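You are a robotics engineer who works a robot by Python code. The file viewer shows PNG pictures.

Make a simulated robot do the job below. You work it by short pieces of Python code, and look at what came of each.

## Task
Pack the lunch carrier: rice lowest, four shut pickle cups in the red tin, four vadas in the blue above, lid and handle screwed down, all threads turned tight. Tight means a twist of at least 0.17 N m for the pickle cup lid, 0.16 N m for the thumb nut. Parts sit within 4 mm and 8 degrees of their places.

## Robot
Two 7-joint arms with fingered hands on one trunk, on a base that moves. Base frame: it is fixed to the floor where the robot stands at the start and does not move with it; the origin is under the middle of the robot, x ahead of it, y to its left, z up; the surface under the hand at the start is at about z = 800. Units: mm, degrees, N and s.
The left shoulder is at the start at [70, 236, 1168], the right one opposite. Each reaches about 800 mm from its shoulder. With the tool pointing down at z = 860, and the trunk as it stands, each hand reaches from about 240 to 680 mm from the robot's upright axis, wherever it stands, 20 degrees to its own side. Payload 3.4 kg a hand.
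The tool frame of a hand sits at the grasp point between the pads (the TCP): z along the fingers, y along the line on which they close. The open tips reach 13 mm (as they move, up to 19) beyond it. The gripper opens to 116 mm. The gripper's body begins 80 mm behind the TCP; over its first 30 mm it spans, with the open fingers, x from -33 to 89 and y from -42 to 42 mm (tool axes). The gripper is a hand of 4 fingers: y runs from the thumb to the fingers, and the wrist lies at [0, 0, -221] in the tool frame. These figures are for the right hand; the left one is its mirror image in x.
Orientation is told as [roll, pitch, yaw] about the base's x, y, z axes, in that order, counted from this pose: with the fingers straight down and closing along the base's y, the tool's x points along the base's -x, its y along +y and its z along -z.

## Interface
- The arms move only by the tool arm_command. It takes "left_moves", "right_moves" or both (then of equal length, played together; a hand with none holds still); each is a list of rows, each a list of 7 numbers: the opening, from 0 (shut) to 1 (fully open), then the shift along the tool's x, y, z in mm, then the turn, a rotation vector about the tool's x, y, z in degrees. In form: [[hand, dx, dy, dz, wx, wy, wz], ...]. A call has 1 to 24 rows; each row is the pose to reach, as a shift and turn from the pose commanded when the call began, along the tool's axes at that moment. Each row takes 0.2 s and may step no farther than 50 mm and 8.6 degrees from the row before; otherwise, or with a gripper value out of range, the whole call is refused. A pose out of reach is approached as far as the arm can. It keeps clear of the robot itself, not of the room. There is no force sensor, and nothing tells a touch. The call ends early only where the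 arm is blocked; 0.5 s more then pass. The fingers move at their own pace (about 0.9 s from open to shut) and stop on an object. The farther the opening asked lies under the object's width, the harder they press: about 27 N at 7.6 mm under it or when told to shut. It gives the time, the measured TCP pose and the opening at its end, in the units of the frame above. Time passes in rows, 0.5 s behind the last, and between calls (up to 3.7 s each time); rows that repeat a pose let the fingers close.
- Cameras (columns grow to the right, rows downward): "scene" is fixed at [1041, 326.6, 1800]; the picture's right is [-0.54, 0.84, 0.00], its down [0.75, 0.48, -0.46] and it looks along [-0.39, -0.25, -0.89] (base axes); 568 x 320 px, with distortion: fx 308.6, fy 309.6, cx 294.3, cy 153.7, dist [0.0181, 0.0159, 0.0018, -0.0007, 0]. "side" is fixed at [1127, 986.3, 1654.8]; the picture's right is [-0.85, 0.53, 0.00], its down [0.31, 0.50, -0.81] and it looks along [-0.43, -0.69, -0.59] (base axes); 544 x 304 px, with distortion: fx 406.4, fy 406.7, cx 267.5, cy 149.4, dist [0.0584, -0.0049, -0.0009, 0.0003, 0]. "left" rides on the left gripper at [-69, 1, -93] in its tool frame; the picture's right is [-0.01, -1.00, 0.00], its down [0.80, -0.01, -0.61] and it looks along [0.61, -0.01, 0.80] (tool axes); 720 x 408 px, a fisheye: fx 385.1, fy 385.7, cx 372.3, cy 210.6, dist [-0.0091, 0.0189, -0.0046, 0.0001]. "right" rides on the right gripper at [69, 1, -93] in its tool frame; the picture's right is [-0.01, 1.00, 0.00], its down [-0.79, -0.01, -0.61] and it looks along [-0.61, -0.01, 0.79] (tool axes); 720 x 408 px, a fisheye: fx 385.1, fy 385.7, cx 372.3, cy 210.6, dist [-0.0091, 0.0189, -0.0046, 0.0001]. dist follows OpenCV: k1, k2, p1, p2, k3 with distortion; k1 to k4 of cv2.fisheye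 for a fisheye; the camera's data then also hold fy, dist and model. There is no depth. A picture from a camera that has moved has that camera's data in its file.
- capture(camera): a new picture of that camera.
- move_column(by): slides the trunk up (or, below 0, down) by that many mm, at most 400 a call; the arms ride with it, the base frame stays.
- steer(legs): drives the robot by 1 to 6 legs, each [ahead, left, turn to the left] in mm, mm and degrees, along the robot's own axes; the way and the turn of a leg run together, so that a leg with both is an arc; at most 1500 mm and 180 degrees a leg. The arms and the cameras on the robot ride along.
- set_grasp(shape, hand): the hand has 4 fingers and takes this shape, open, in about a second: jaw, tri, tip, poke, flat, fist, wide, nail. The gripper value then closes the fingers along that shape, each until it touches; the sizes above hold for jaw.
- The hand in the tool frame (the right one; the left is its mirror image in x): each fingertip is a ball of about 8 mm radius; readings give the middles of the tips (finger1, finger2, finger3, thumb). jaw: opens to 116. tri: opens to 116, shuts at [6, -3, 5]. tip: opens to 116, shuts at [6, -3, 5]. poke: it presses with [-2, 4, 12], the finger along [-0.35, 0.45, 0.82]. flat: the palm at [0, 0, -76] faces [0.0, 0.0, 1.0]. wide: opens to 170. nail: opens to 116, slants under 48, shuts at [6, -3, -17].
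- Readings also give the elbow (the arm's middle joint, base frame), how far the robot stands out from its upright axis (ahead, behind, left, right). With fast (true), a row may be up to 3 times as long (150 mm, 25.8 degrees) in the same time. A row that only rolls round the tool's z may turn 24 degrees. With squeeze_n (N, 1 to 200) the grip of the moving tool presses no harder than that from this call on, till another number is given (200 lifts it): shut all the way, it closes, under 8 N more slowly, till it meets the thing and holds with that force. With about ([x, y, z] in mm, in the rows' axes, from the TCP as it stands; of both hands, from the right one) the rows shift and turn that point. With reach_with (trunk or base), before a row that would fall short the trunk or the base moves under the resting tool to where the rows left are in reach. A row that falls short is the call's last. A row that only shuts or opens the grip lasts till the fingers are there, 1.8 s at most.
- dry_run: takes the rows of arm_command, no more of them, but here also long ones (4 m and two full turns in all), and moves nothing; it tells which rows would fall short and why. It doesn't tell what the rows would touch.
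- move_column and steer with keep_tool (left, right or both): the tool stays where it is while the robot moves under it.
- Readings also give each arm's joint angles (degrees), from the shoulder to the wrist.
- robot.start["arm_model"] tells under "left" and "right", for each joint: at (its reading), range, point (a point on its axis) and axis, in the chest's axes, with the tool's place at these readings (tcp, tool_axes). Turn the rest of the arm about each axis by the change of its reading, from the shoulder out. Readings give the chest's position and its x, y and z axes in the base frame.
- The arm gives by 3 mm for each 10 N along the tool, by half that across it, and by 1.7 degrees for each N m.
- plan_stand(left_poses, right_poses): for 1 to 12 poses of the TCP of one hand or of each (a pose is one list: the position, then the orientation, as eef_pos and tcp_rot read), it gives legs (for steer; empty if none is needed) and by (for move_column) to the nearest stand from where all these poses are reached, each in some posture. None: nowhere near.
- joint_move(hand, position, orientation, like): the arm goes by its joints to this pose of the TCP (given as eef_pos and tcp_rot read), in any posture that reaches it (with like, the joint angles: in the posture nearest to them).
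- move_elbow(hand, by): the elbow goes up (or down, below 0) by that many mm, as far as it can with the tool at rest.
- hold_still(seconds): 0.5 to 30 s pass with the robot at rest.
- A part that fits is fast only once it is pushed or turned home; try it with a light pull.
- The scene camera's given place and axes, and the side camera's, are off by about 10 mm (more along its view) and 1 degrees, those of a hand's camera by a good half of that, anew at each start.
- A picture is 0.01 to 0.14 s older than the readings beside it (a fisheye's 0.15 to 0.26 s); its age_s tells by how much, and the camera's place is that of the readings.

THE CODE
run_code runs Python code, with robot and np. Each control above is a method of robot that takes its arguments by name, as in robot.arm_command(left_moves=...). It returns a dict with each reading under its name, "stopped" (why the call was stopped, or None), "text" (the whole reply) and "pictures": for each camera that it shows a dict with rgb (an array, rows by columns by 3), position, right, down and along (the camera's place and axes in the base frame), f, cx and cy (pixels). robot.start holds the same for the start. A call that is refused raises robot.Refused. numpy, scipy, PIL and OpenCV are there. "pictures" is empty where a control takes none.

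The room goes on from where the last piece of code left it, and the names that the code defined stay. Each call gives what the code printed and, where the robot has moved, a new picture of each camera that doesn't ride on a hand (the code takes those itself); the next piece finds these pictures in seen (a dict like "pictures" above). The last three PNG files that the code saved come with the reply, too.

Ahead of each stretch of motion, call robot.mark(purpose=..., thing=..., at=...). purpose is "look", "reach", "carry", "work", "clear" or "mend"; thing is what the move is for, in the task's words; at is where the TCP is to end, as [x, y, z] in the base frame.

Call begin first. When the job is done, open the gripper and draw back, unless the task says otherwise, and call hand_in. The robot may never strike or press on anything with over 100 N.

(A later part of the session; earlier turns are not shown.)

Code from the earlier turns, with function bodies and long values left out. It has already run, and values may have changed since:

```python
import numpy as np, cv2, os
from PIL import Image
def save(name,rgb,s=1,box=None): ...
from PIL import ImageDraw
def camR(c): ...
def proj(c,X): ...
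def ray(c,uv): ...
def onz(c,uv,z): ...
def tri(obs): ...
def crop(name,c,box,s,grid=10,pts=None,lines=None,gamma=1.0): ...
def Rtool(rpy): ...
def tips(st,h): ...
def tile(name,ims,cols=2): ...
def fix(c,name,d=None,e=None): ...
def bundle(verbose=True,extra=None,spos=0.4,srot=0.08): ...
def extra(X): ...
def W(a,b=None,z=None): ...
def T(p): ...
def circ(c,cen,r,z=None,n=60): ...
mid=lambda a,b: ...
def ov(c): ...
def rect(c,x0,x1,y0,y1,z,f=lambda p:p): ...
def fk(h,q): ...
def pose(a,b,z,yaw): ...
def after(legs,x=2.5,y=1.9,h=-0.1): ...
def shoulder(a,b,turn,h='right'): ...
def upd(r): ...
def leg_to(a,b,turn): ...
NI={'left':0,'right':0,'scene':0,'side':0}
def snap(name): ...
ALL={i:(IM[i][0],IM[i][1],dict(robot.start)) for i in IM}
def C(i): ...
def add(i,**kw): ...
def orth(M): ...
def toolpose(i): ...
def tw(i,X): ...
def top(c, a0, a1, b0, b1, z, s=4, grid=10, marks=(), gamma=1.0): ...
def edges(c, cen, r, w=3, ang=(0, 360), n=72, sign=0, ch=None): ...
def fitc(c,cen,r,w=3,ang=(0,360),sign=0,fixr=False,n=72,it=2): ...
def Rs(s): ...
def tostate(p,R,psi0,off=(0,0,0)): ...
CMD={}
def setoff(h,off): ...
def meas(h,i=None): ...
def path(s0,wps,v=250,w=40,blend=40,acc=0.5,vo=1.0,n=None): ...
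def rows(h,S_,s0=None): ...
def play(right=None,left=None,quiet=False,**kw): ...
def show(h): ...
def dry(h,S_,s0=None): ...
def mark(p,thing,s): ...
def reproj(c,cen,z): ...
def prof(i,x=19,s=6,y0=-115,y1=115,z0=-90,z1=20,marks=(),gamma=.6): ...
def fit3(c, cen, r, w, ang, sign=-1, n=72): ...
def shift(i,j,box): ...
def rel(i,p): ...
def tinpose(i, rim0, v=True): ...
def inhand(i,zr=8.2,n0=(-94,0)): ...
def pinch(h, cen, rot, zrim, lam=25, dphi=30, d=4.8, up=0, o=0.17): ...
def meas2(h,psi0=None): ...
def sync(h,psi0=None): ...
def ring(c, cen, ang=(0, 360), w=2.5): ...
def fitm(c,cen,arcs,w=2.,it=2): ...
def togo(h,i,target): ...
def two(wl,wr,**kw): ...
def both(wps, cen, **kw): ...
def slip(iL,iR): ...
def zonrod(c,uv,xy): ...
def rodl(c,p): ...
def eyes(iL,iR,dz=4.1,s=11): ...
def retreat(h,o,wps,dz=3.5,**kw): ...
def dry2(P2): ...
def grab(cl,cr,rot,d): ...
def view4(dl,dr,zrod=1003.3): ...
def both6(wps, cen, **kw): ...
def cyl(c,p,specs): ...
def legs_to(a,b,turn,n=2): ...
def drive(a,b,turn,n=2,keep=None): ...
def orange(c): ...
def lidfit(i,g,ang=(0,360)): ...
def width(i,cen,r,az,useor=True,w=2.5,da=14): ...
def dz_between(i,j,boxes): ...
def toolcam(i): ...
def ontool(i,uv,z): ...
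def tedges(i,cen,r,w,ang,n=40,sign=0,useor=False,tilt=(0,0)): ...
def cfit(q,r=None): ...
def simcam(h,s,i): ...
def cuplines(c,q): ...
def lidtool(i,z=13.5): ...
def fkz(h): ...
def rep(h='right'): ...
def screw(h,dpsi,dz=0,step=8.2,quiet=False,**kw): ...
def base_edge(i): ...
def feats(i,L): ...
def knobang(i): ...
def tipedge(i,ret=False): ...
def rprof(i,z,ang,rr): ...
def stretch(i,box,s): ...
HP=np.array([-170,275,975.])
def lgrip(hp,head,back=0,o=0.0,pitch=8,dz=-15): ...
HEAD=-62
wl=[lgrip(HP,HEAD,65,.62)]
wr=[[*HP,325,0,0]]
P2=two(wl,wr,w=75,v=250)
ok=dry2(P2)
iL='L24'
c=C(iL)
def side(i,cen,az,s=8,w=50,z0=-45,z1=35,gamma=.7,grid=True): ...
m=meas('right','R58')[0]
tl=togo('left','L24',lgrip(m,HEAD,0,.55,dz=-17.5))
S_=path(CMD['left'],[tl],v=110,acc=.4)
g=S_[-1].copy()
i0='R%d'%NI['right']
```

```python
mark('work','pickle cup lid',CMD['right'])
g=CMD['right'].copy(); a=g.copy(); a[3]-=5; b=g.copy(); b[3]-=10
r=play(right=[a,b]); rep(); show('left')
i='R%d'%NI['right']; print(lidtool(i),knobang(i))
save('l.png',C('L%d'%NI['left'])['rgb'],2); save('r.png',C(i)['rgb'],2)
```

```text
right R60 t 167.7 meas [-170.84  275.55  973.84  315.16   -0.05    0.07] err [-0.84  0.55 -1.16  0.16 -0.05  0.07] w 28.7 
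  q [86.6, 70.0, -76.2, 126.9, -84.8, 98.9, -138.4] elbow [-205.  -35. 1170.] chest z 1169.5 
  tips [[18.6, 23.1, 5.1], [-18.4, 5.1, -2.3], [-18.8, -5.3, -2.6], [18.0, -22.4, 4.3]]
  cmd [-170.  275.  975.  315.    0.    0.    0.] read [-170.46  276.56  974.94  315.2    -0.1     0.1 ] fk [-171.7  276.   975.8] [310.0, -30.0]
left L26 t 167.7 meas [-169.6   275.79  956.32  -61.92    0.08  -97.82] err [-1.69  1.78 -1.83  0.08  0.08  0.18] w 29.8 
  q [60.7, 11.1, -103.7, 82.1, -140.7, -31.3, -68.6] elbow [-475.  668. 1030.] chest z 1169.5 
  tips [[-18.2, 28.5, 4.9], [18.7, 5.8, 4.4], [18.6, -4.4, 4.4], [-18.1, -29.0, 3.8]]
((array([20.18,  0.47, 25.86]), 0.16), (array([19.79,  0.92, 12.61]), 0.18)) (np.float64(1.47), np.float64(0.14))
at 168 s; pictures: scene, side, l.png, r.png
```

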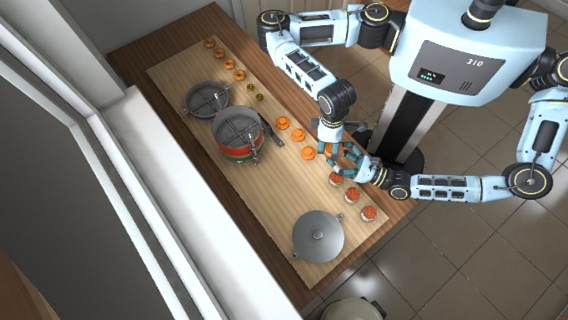

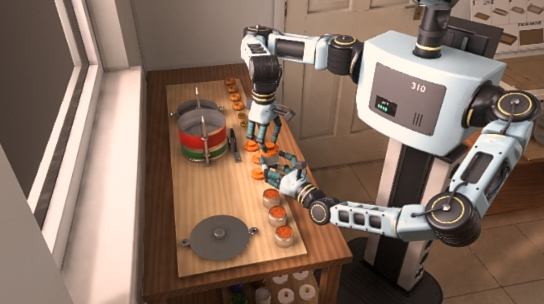

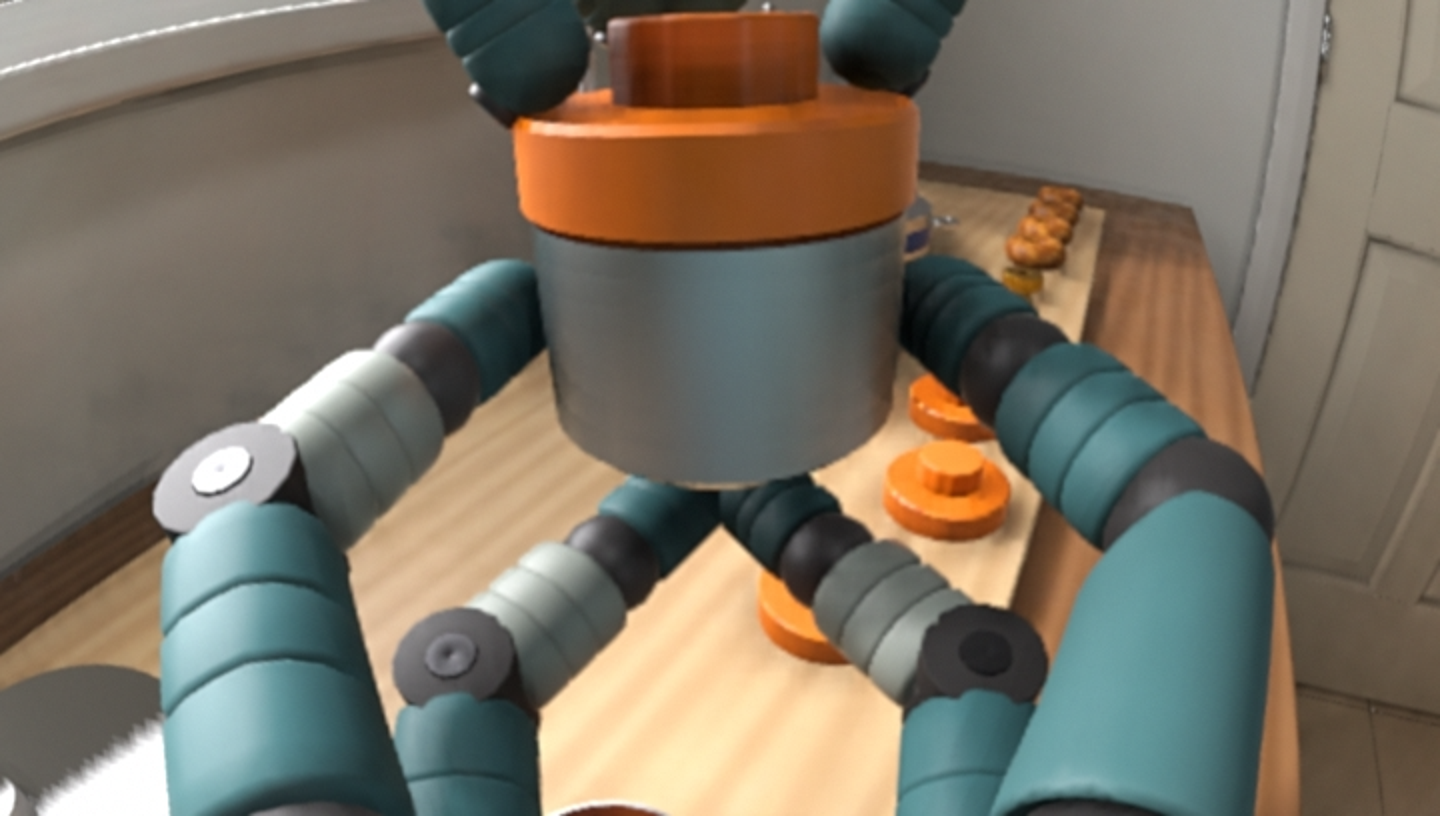

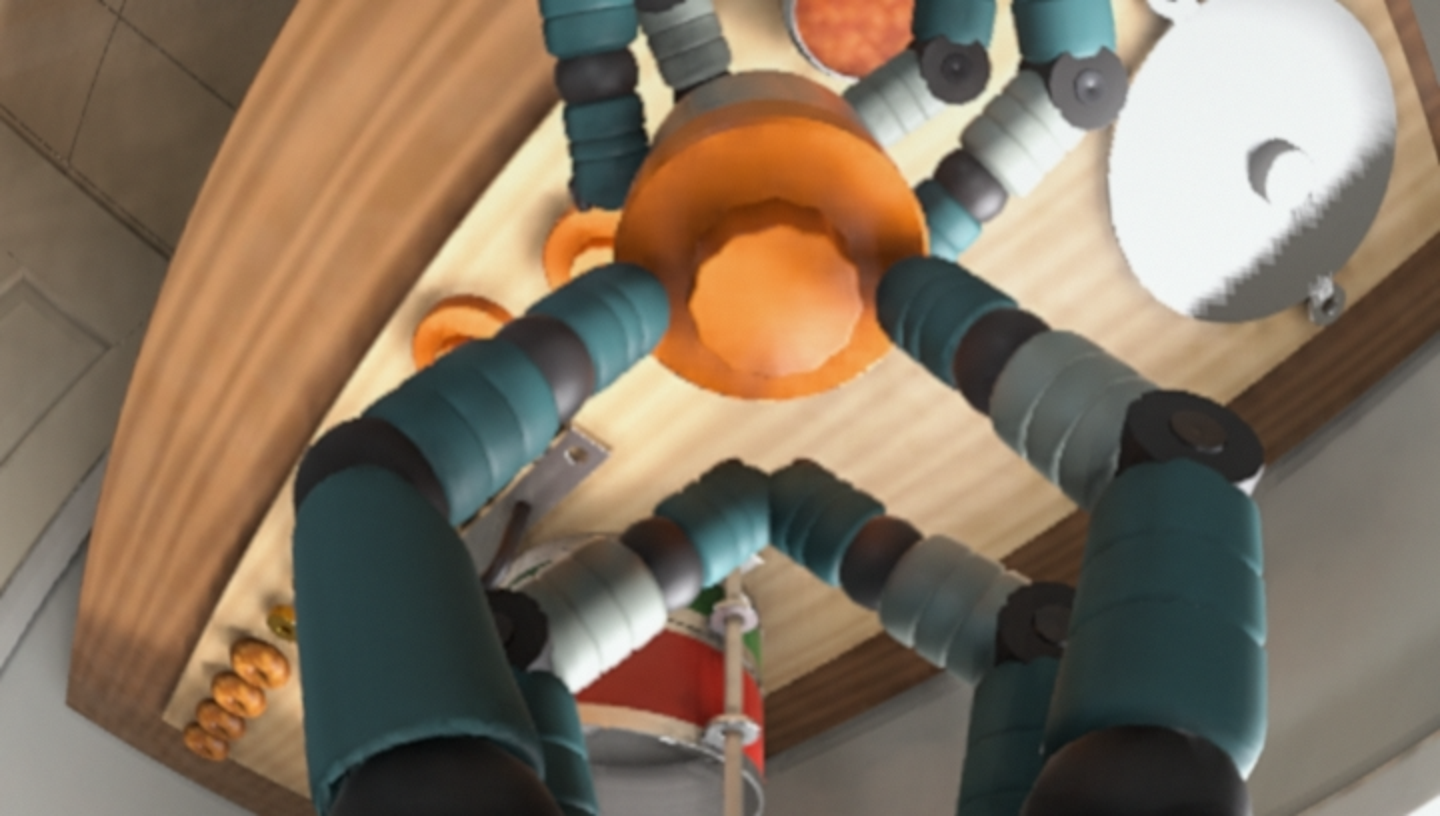

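```python
def gap(i):
    # rows of the lid's top, the dark line and the cup's foot in the left picture
    rgb=ALL[i][1]['rgb'].astype(float); col=rgb[:,350:366].mean(1); o=(col[:,0]-col[:,2]); g=col.sum(1)
    f=lambda y,a,b,s:(lambda d,k:k+.5*(d[k-1]-d[k+1])/(d[k-1]-2*d[k]+d[k+1]))(s*np.gradient(y),a+int((s*np.gradient(y))[a:b].argmax()))
    return round(f(o,105,140,-1),2),round(f(g,105,140,-1),2),round(f(col[:,2],105,140,1),2),round(f(o,225,255,1),2)
print(gap('L25'),gap('L26'))
r=screw('right',70,-0.5); show('left')
i='R%d'%NI['right']; j='L%d'%NI['left']; print(lidtool(i),knobang(i),gap(j))
save('l.png',C(j)['rgb'],2); save('r.png',C(i)['rgb'],2)
```

```text
(np.float64(120.88), np.float64(120.63), np.float64(124.97), np.float64(241.96)) (np.float64(120.62), np.float64(120.38), np.float64(124.89), np.float64(240.96))
right R61 t 170.5 meas [-168.71  276.3   974.39  245.29   -0.19    0.01] err [ 1.29  1.3  -0.11  0.29 -0.19  0.01] w 28.2 
  q [85.8, 71.5, -75.6, 132.0, -84.3, 98.7, -64.8] elbow [-210.  -41. 1172.] chest z 1171.5 
  tips [[18.6, 23.1, 5.1], [-18.4, 5.1, -2.3], [-18.8, -5.3, -2.6], [16.0, -22.9, 4.2]]
  cmd [-170.   275.   974.5  245.     0.     0.     0. ] read [-170.36  276.54  974.2   245.3    -0.2     0.  ] fk [-172.7  274.7  974.4] [230.0, -100.0]
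left L27 t 170.5 meas [-168.52  275.99  956.2   -62.27    0.39  -97.8 ] err [-0.61  1.97 -1.95 -0.27  0.39  0.2 ] w 28.9 
  q [61.1, 10.6, -104.5, 81.0, -141.0, -32.4, -67.7] elbow [-472.  667. 1034.] chest z 1171.5 
  tips [[-18.7, 30.1, 4.9], [18.7, 5.8, 4.4], [18.6, -4.4, 4.4], [-17.7, -28.0, 3.2]]
((array([19.96,  1.  , 26.79]), 0.42), (array([22.62,  0.53, 12.69]), 0.3)) (np.float64(-12.35), np.float64(0.075)) (np.float64(124.82), np.float64(122.99), np.float64(126.23), np.float64(247.26))
at 170 s; pictures: scene, side, l.png, r.png
```

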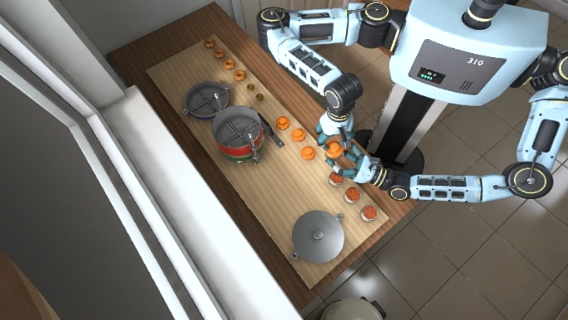

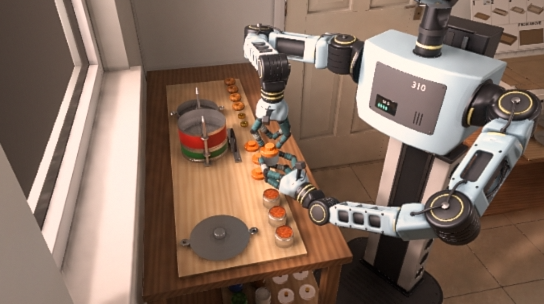

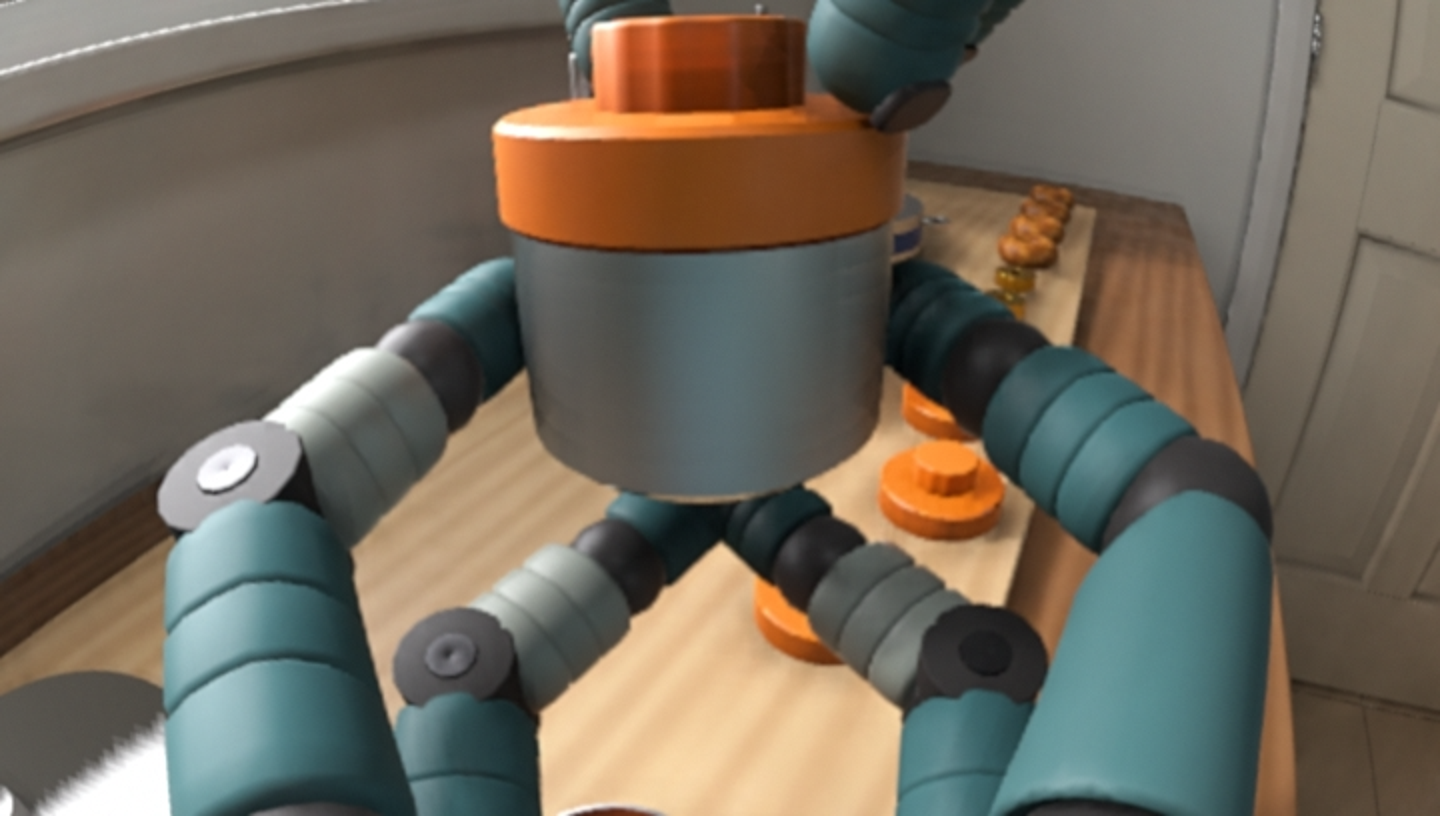

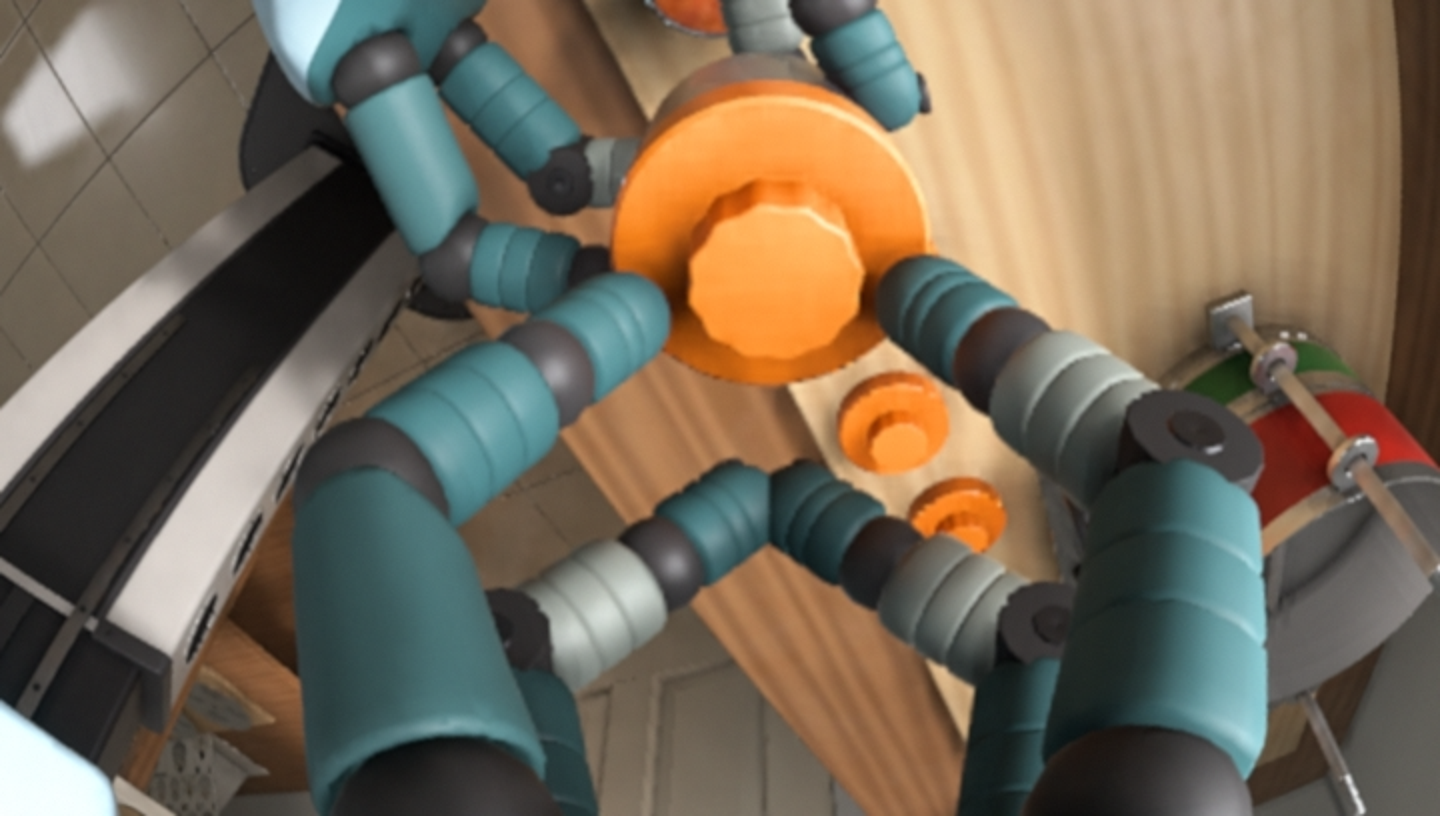

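```python
g=CMD['right'].copy(); xh=-np.array([np.cos(np.radians(g[3])),np.sin(np.radians(g[3]))])
a=g.copy(); a[6]=.19; b=a.copy(); b[:2]+=3.0*xh; b[2]+=1.2
mark('mend','pickle cup lid',b)
r=play(right=[a,a,b]); rep(); show('left')
i='R%d'%NI['right']; j='L%d'%NI['left']
def knobtool(i,z=2.3,x0=21):
    cen=np.array([x0,0.])
    for w in(4,2):
        f=cfit(ontool(i,tedges(i,(*cen,z),12.7,w,(0,360),120),z)); cen=f[0][:2]
    return f
print(knobtool(i),gap(j))
crop('l.png',C(j),(220,0,500,140),5,grid=0,gamma=.7); crop('r.png',C(i),(270,20,500,220),5,grid=0,gamma=.8)
```

```text
right R62 t 171.5 meas [-166.88  278.85  974.85  245.07    0.03   -0.06] err [ 1.85  1.13 -0.85  0.07  0.03 -0.06] w 32.1 
  q [85.8, 70.8, -75.5, 131.2, -84.2, 98.9, -64.6] elbow [-207.  -37. 1172.] chest z 1171.5 
  tips [[18.6, 23.1, 5.1], [-18.8, 23.1, 5.0], [-18.9, -24.1, 4.9], [18.9, -24.5, 5.5]]
  cmd [-168.73  277.72  975.7   245.      0.      0.      0.19] read [-167.79  278.62  974.47  245.     -0.     -0.1 ] fk [-170.7  277.3  975.1] [230.0, -100.0]
left L28 t 171.5 meas [-167.41  275.01  955.67  -61.89    0.09  -97.74] err [ 0.5   0.99 -2.48  0.11  0.09  0.26] w 29.0 
  q [60.4, 10.8, -103.9, 81.5, -140.8, -31.6, -68.7] elbow [-473.  667. 1031.] chest z 1171.5 
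  tips [[-18.7, 30.1, 4.9], [18.7, 5.8, 4.4], [18.6, -4.4, 4.4], [-18.0, -29.0, 3.3]]
(array([20.84, -0.32, 12.56]), 0.17) (np.float64(126.81), np.float64(124.95), np.float64(127.96), np.float64(248.42))
at 172 s; pictures: scene, side, l.png, r.png
```

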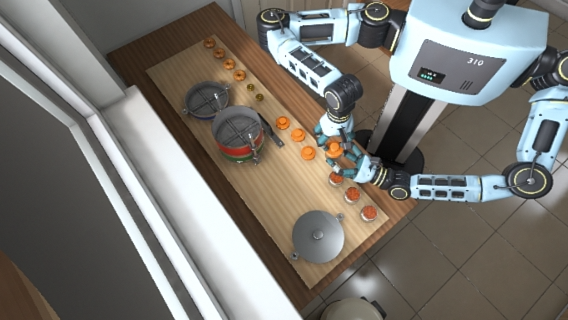

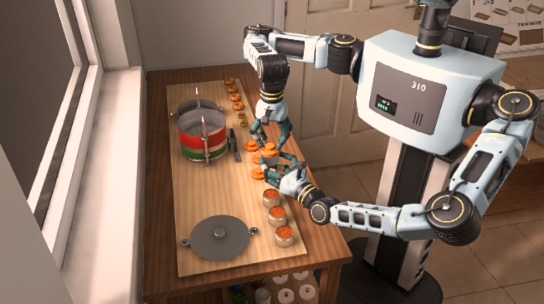

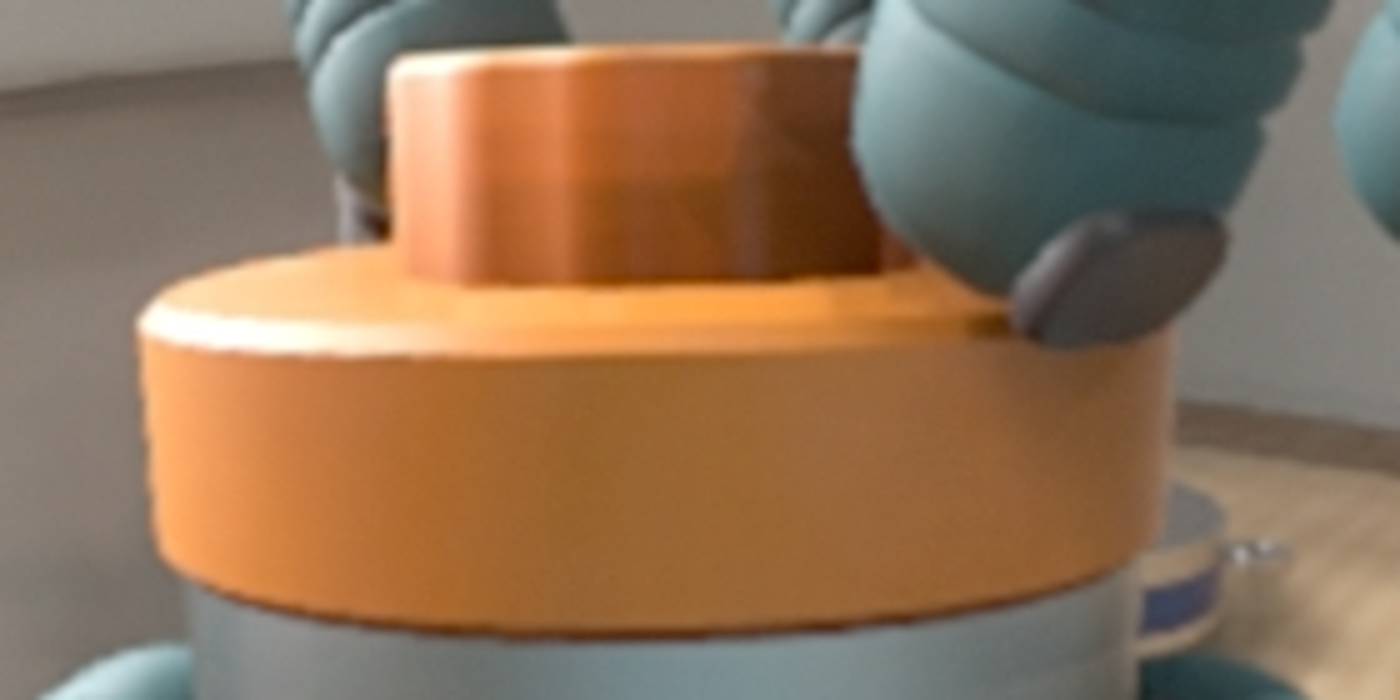

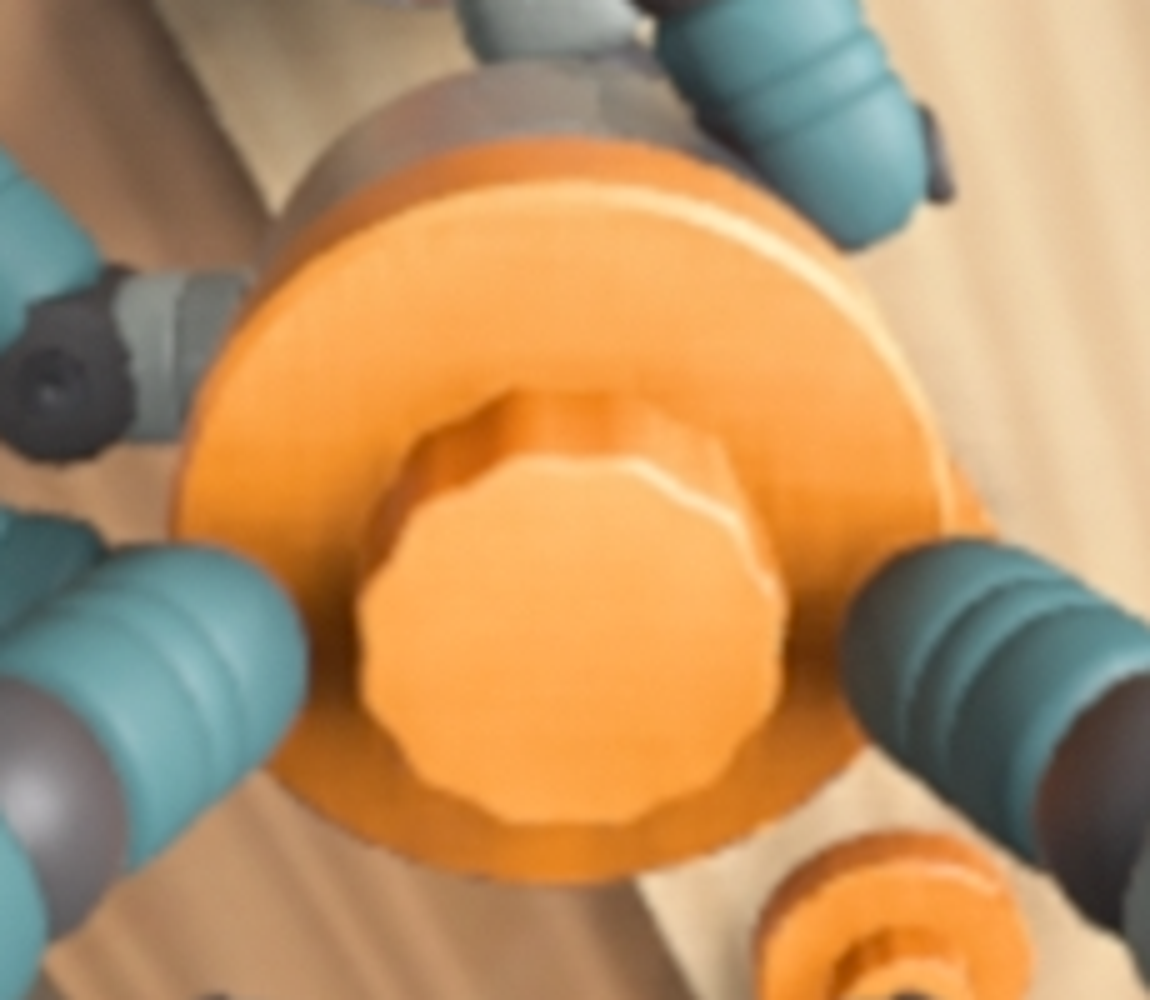

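```python
def prof2(i,j,x=-19,s=7,y0=-90,y1=90,z0=-90,z1=25,gamma=.7):
    # picture i resampled on the plane x of the tool that took picture j
    c=C(i); Z,Y=np.meshgrid(np.arange(z0,z1,1/s),np.arange(y0,y1,1/s),indexing='ij')
    uv=proj(c,tw(j,np.stack([np.full(Y.size,x),Y.ravel(),Z.ravel()],1))).reshape(Y.shape+(2,)).astype(np.float32)
    rgb=cv2.remap(c['rgb'],uv[...,0],uv[...,1],cv2.INTER_CUBIC); rgb=(255*(rgb/255.)**gamma).astype(np.uint8)
    im=Image.fromarray(rgb); d=ImageDraw.Draw(im); f=lambda y,z:((y-y0)*s,(z-z0)*s)
    for z in range(int(np.ceil(z0/10))*10,z1,10):
        d.text((2,f(0,z)[1]-5),str(z),fill=(255,0,0))
        for y in range(int(np.ceil(y0/10))*10,y1,10):
            a,b=f(y,z); d.ellipse([a-1,b-1,a+1,b+1],fill=(255,0,0))
            if z==int(np.ceil(z0/10))*10: d.text((a-8,2),str(y),fill=(255,0,0))
    return im
tile('t.png',[prof2('R60','L26'),prof2('R62','L28')],1)
```

```text
at 172 s; pictures: t.png
```

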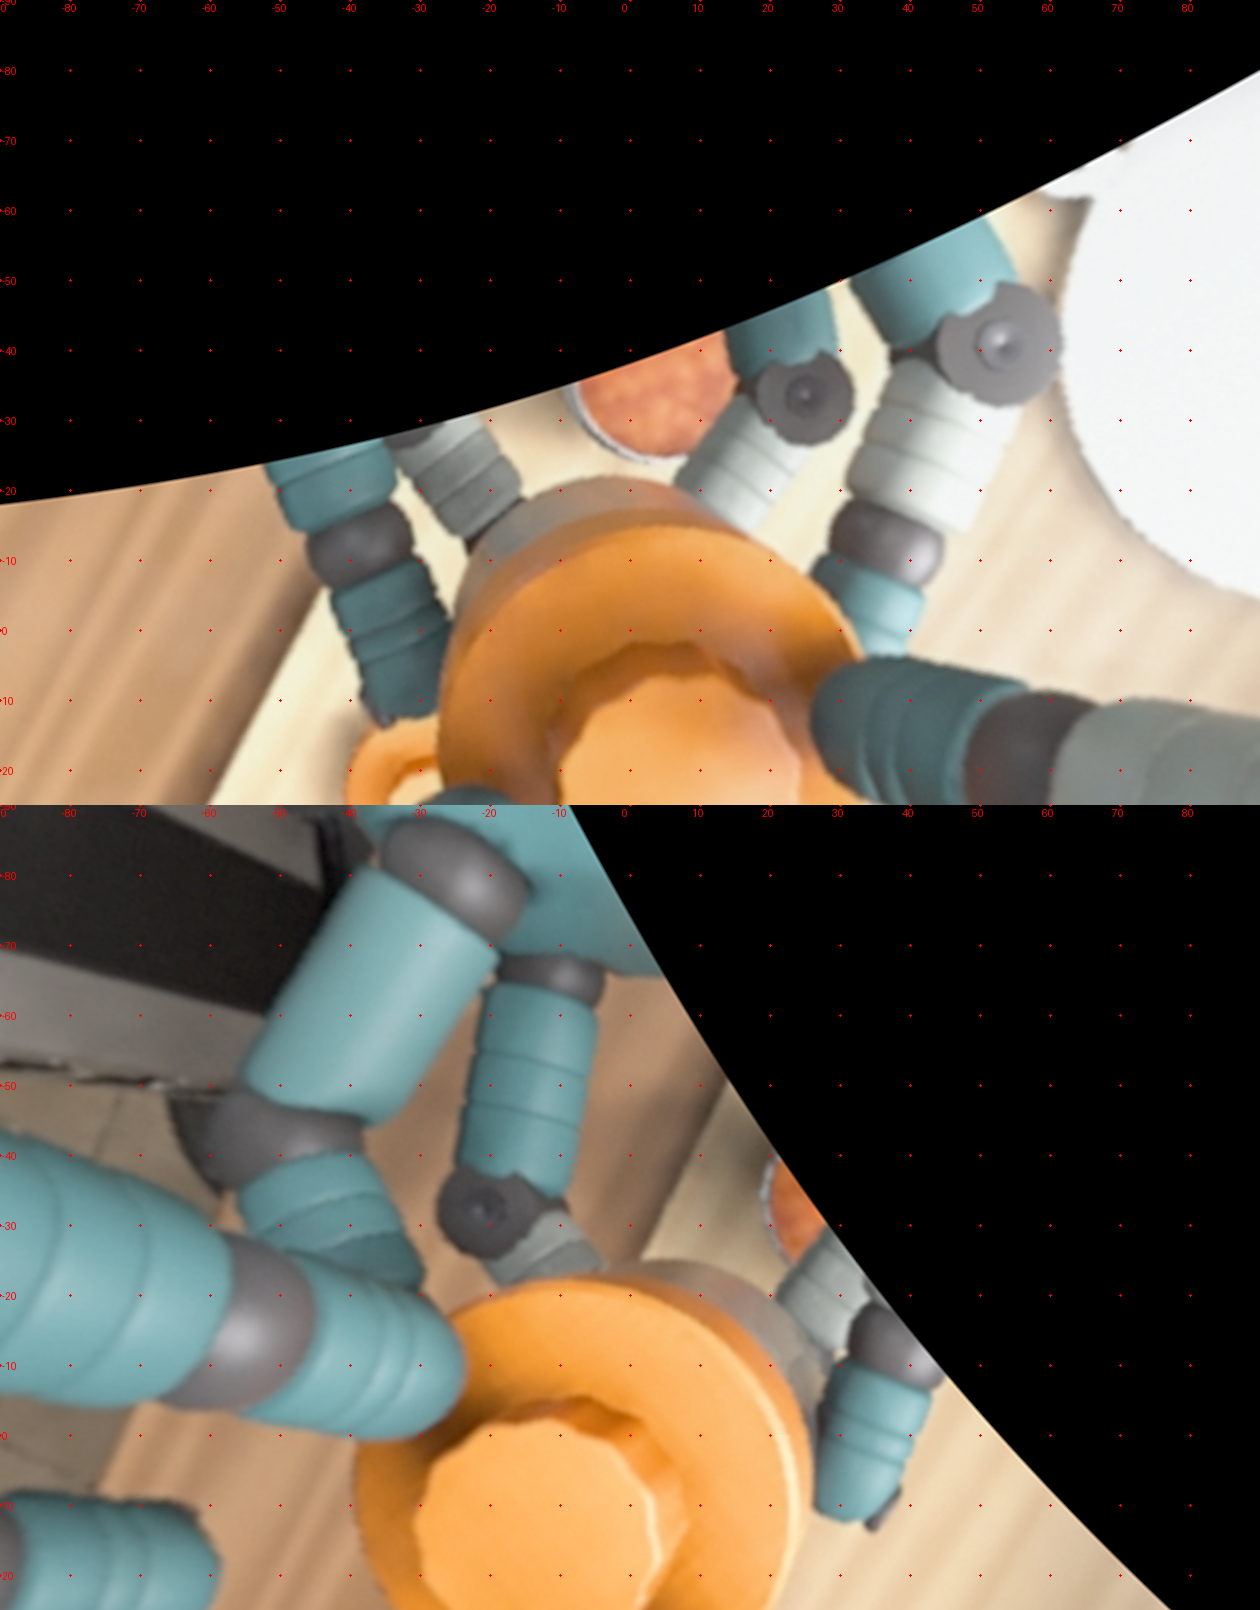

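```python
g=CMD['right'].copy()
a=g.copy(); a[6]=.33; b=a.copy(); b[:2]+=0.4*xh; b[2]-=13.5
S_=np.vstack([a,a,path(a,[b],v=60,acc=.3)]); e=b.copy(); e[6]=0
mark('reach','pickle cup lid',b)
r=play(right=np.vstack([S_,e,e,e]))
setoff('right',(19,0,10)); rep(); show('left')
i='R%d'%NI['right']; j='L%d'%NI['left']
print(knobtool(i,-10.5,19),gap(j))
save('l.png',C(j)['rgb'],2); save('r.png',C(i)['rgb'],2)
```

```text
right R63 t 174.8 meas [-167.95  279.48  961.17  245.03    0.07   -0.08] err [ 0.61  1.4  -1.03  0.03  0.07 -0.08] w 39.7 
  q [84.1, 71.0, -76.6, 131.7, -86.3, 97.2, -64.6] elbow [-208.  -41. 1168.] chest z 1171.5 
  tips [[18.8, 32.8, 5.1], [-19.2, 16.0, 4.9], [-18.5, -17.7, 5.3], [19.0, -33.8, 5.1]]
  cmd [-169.08  277.22  975.2   245.      0.      0.      0.  ] read [-169.82  279.16  974.47  245.     -0.     -0.1 ] fk [-172.2  277.   974.2] [230.0, -100.0]
left L29 t 174.8 meas [-167.51  274.87  955.9   -61.88    0.07  -97.75] err [ 0.4   0.85 -2.25  0.12  0.07  0.25] w 29.1 
  q [60.4, 10.9, -103.9, 81.5, -140.8, -31.6, -68.7] elbow [-473.  667. 1031.] chest z 1171.5 
  tips [[-18.7, 30.1, 4.9], [18.7, 5.8, 4.4], [18.6, -4.4, 4.4], [-18.0, -29.0, 3.3]]
(array([16.99,  0.49, 13.96]), 0.6) (np.float64(125.59), np.float64(123.72), np.float64(126.81), np.float64(248.08))
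at 175 s; pictures: scene, side, l.png, r.png
```

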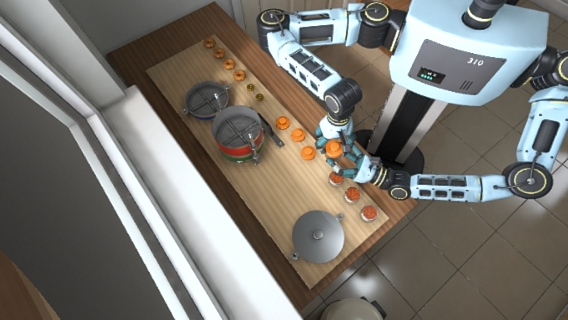

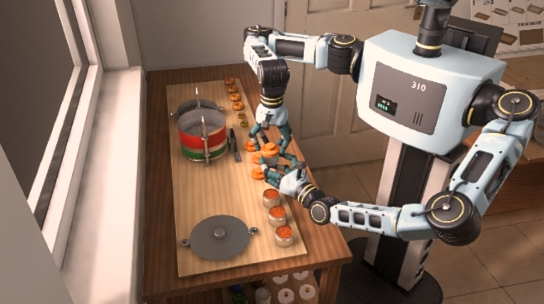

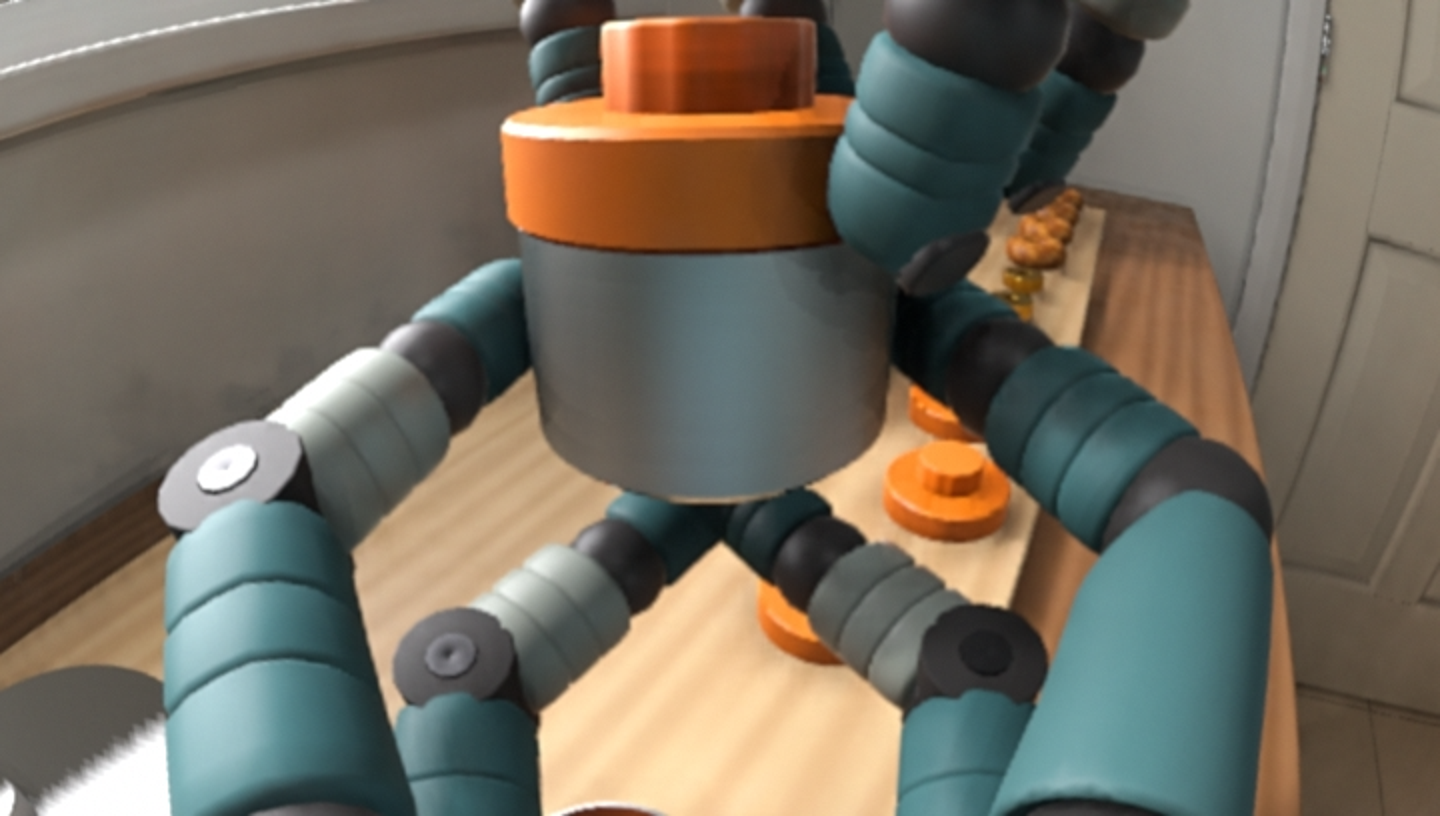

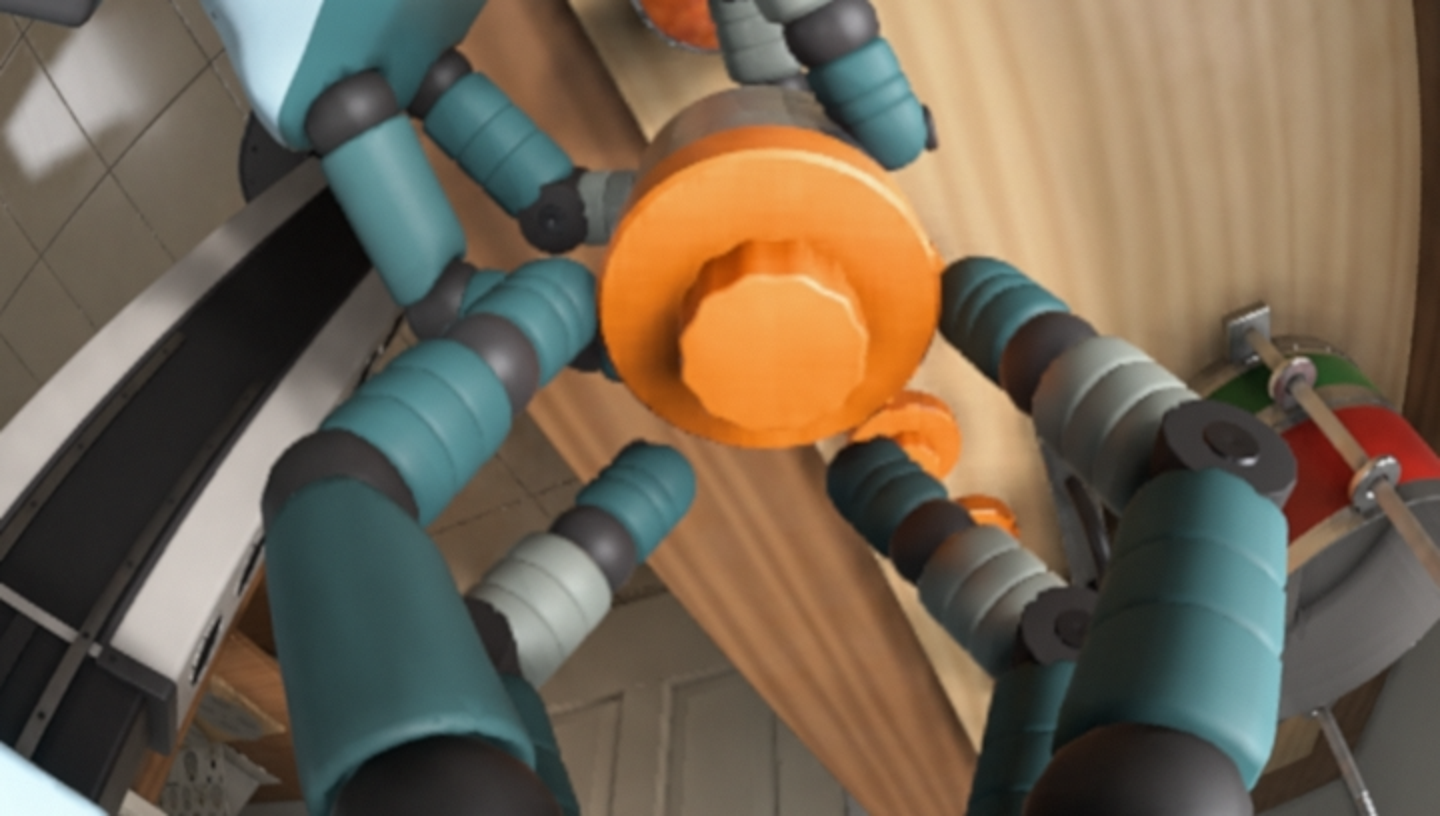

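```python
mark('work','pickle cup lid',CMD['right'])
g=CMD['right'].copy(); S_=[g,g]
for d in(3,7,10): a=g.copy(); a[3]-=d; S_.append(a)
r=play(right=S_); rep(); show('left')
def knob2(i,z=-10.3):
    cen=np.array([19.5,0.])
    for w in(2,1.3):
        uv=tedges(i,(*cen,z),12.7,w,(0,359),240); q=ontool(i,uv,z)[:,:2]; f=cfit(q); cen=f[0][:2]
    d=q-cen; r_=np.linalg.norm(d,axis=1)-f[0][2]; a=np.arctan2(d[:,1],d[:,0]); ok=abs(r_)<.8; zz=(r_*np.exp(12j*a))[ok].mean()
    return f,round(np.degrees(np.angle(zz))/12,2),round(abs(zz),3)
i='R%d'%NI['right']; j='L%d'%NI['left']
print(knob2('R63'),knob2(i),gap(j))
save('l.png',C(j)['rgb'],2); save('r.png',C(i)['rgb'],2)
```

```text
right R64 t 176.7 meas [-167.95  278.92  974.15  235.68    0.22   -0.16] err [ 1.13  1.7  -1.05  0.68  0.22 -0.16] w 28.9 
  q [83.8, 70.6, -76.3, 131.9, -86.2, 97.3, -54.8] elbow [-206.  -37. 1166.] chest z 1171.5 
  tips [[19.6, 30.6, 4.5], [-18.6, 2.5, 5.3], [-19.2, -6.1, 3.9], [18.3, -30.1, 4.0]]
  cmd [-169.08  277.22  975.2   235.      0.      0.      0.  ] read [-169.5   279.19  973.43  235.7     0.2    -0.2 ] fk [-172.1  277.2  974. ] [220.0, -110.0]
left L30 t 176.7 meas [-168.89  274.92  957.29  -62.4     0.24  -97.8 ] err [-0.98  0.9  -0.85 -0.4   0.24  0.2 ] w 29.0 
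  q [61.0, 10.6, -104.4, 81.2, -141.0, -32.2, -67.8] elbow [-472.  667. 1031.] chest z 1171.5 
  tips [[-18.7, 30.1, 4.9], [18.7, 5.8, 4.4], [18.6, -4.4, 4.4], [-18.0, -29.0, 3.3]]
((array([18.82, -0.01, 12.65]), 0.2), np.float64(14.83), np.float64(0.144)) ((array([18.08,  0.49, 12.77]), 0.21), np.float64(7.04), np.float64(0.142)) (np.float64(123.83), np.float64(121.98), np.float64(125.07), np.float64(247.15))
at 177 s; pictures: scene, side, l.png, r.png
```

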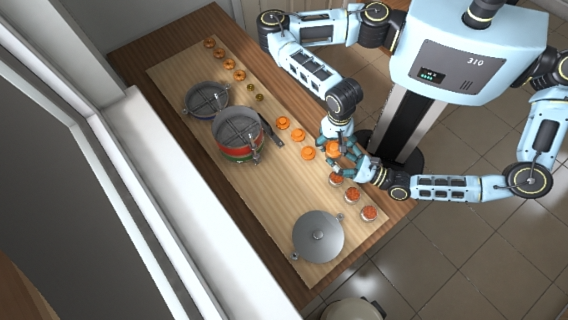

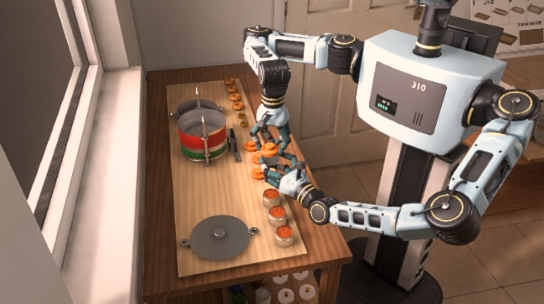

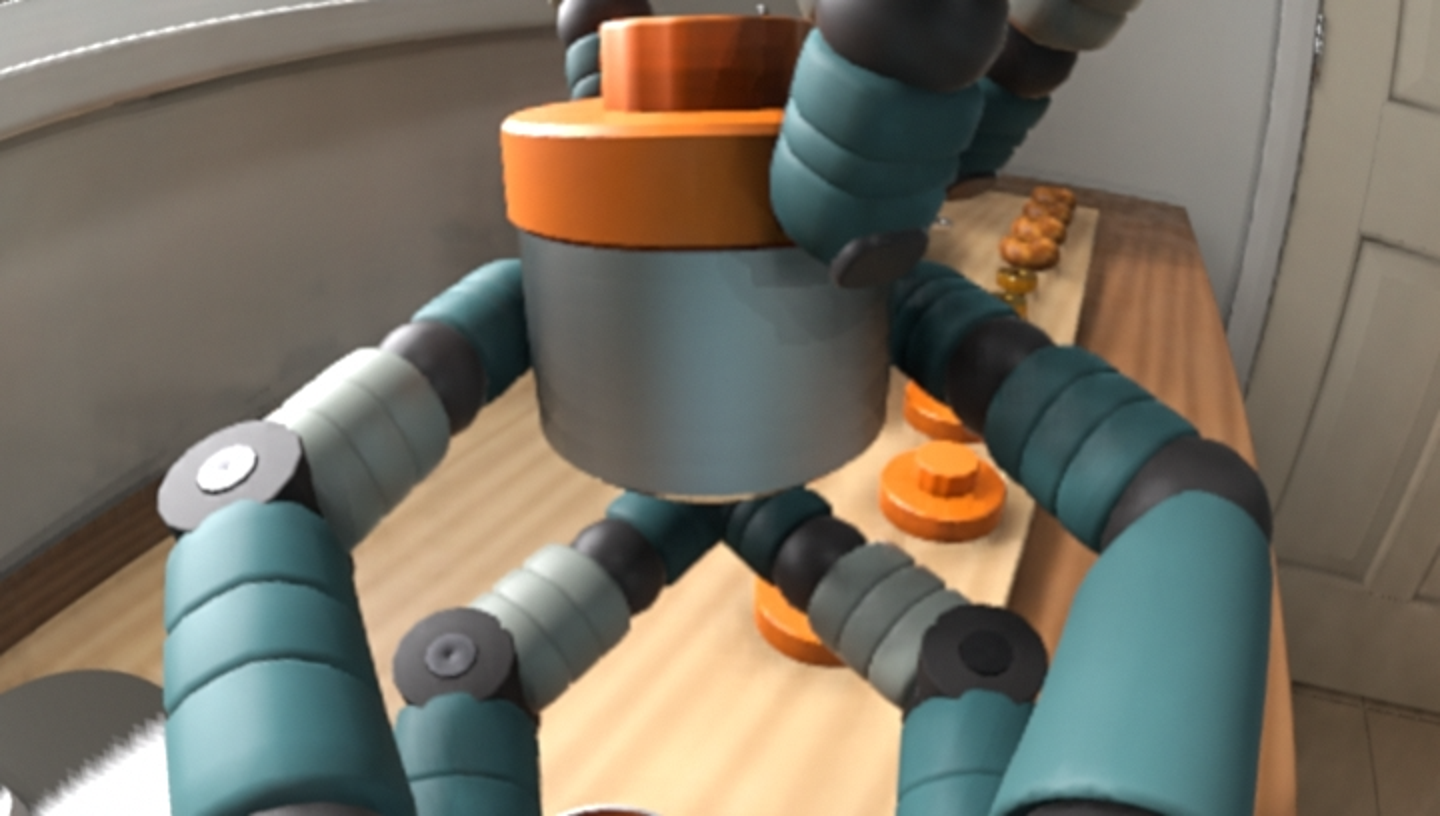

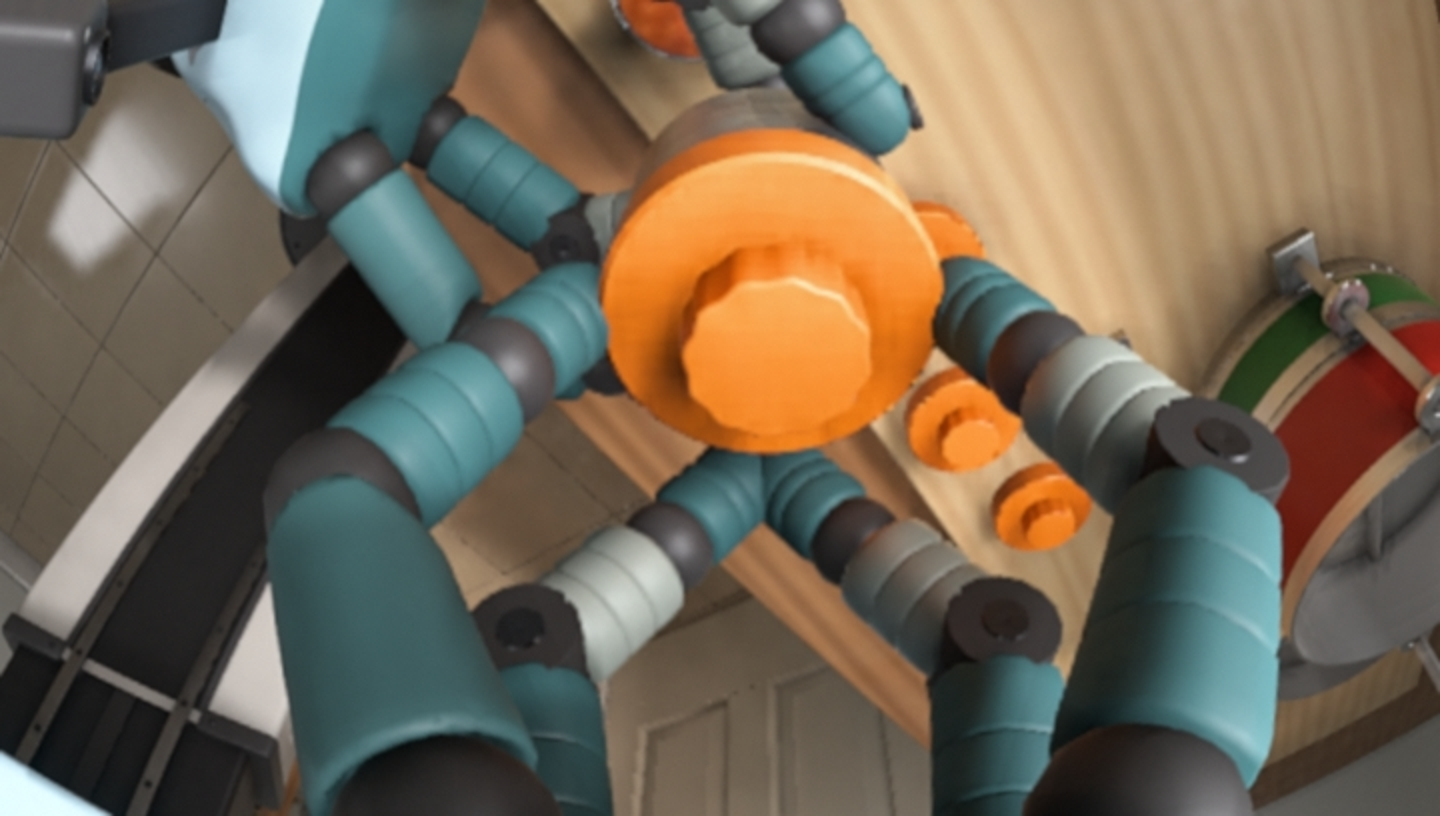

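```python
TC=np.array([-1.,1.]); cc=32.6
CELL={'pp':(TC+[cc,cc],225),'pm':(TC+[cc,-cc],135),'mm':(TC+[-cc,-cc],45),'mp':(TC+[-cc,cc],315),'mp2':(TC+[-cc,cc],-45)}
for k,(q,psi) in CELL.items():
    S_=path(CMD['right'],[[-130,150,985],[q[0],q[1],985,psi],[q[0],q[1],898]],blend=20)
    idx=np.unique(np.linspace(0,len(S_)-1,24).round().astype(int))
    print(k,robot.dry_run(right_moves=rows('right',S_[idx]))['text'].split('\n')[0])
for b,head in((319,-62),(394,-55),(470,-48)):
    hp=[-170,b,975]; S_=path(CMD['left'],[lgrip(hp,head,125,.6),lgrip(hp,head,0,.6)],blend=0); idx=np.unique(np.linspace(0,len(S_)-1,24).round().astype(int))
    print(b,robot.dry_run(left_moves=rows('left',S_[idx]))['text'].split('\n')[0])
```

```text
pp every row is in reach
pm every row is in reach
mm every row is in reach
mp right hand would fall short: row 13, 14, 15, 16, 17 (row 13: joint 7 at its end (1 is at the shoulder); short by 11.0 mm and 6.0 degrees; another posture of the arm reaches the last pose; with reach_with the robot looks for a place from which the rows are in reach)
mp2 every row is in reach
319 every row is in reach
394 every row is in reach
470 every row is in reach
at 177 s; pictures: scene, side
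```

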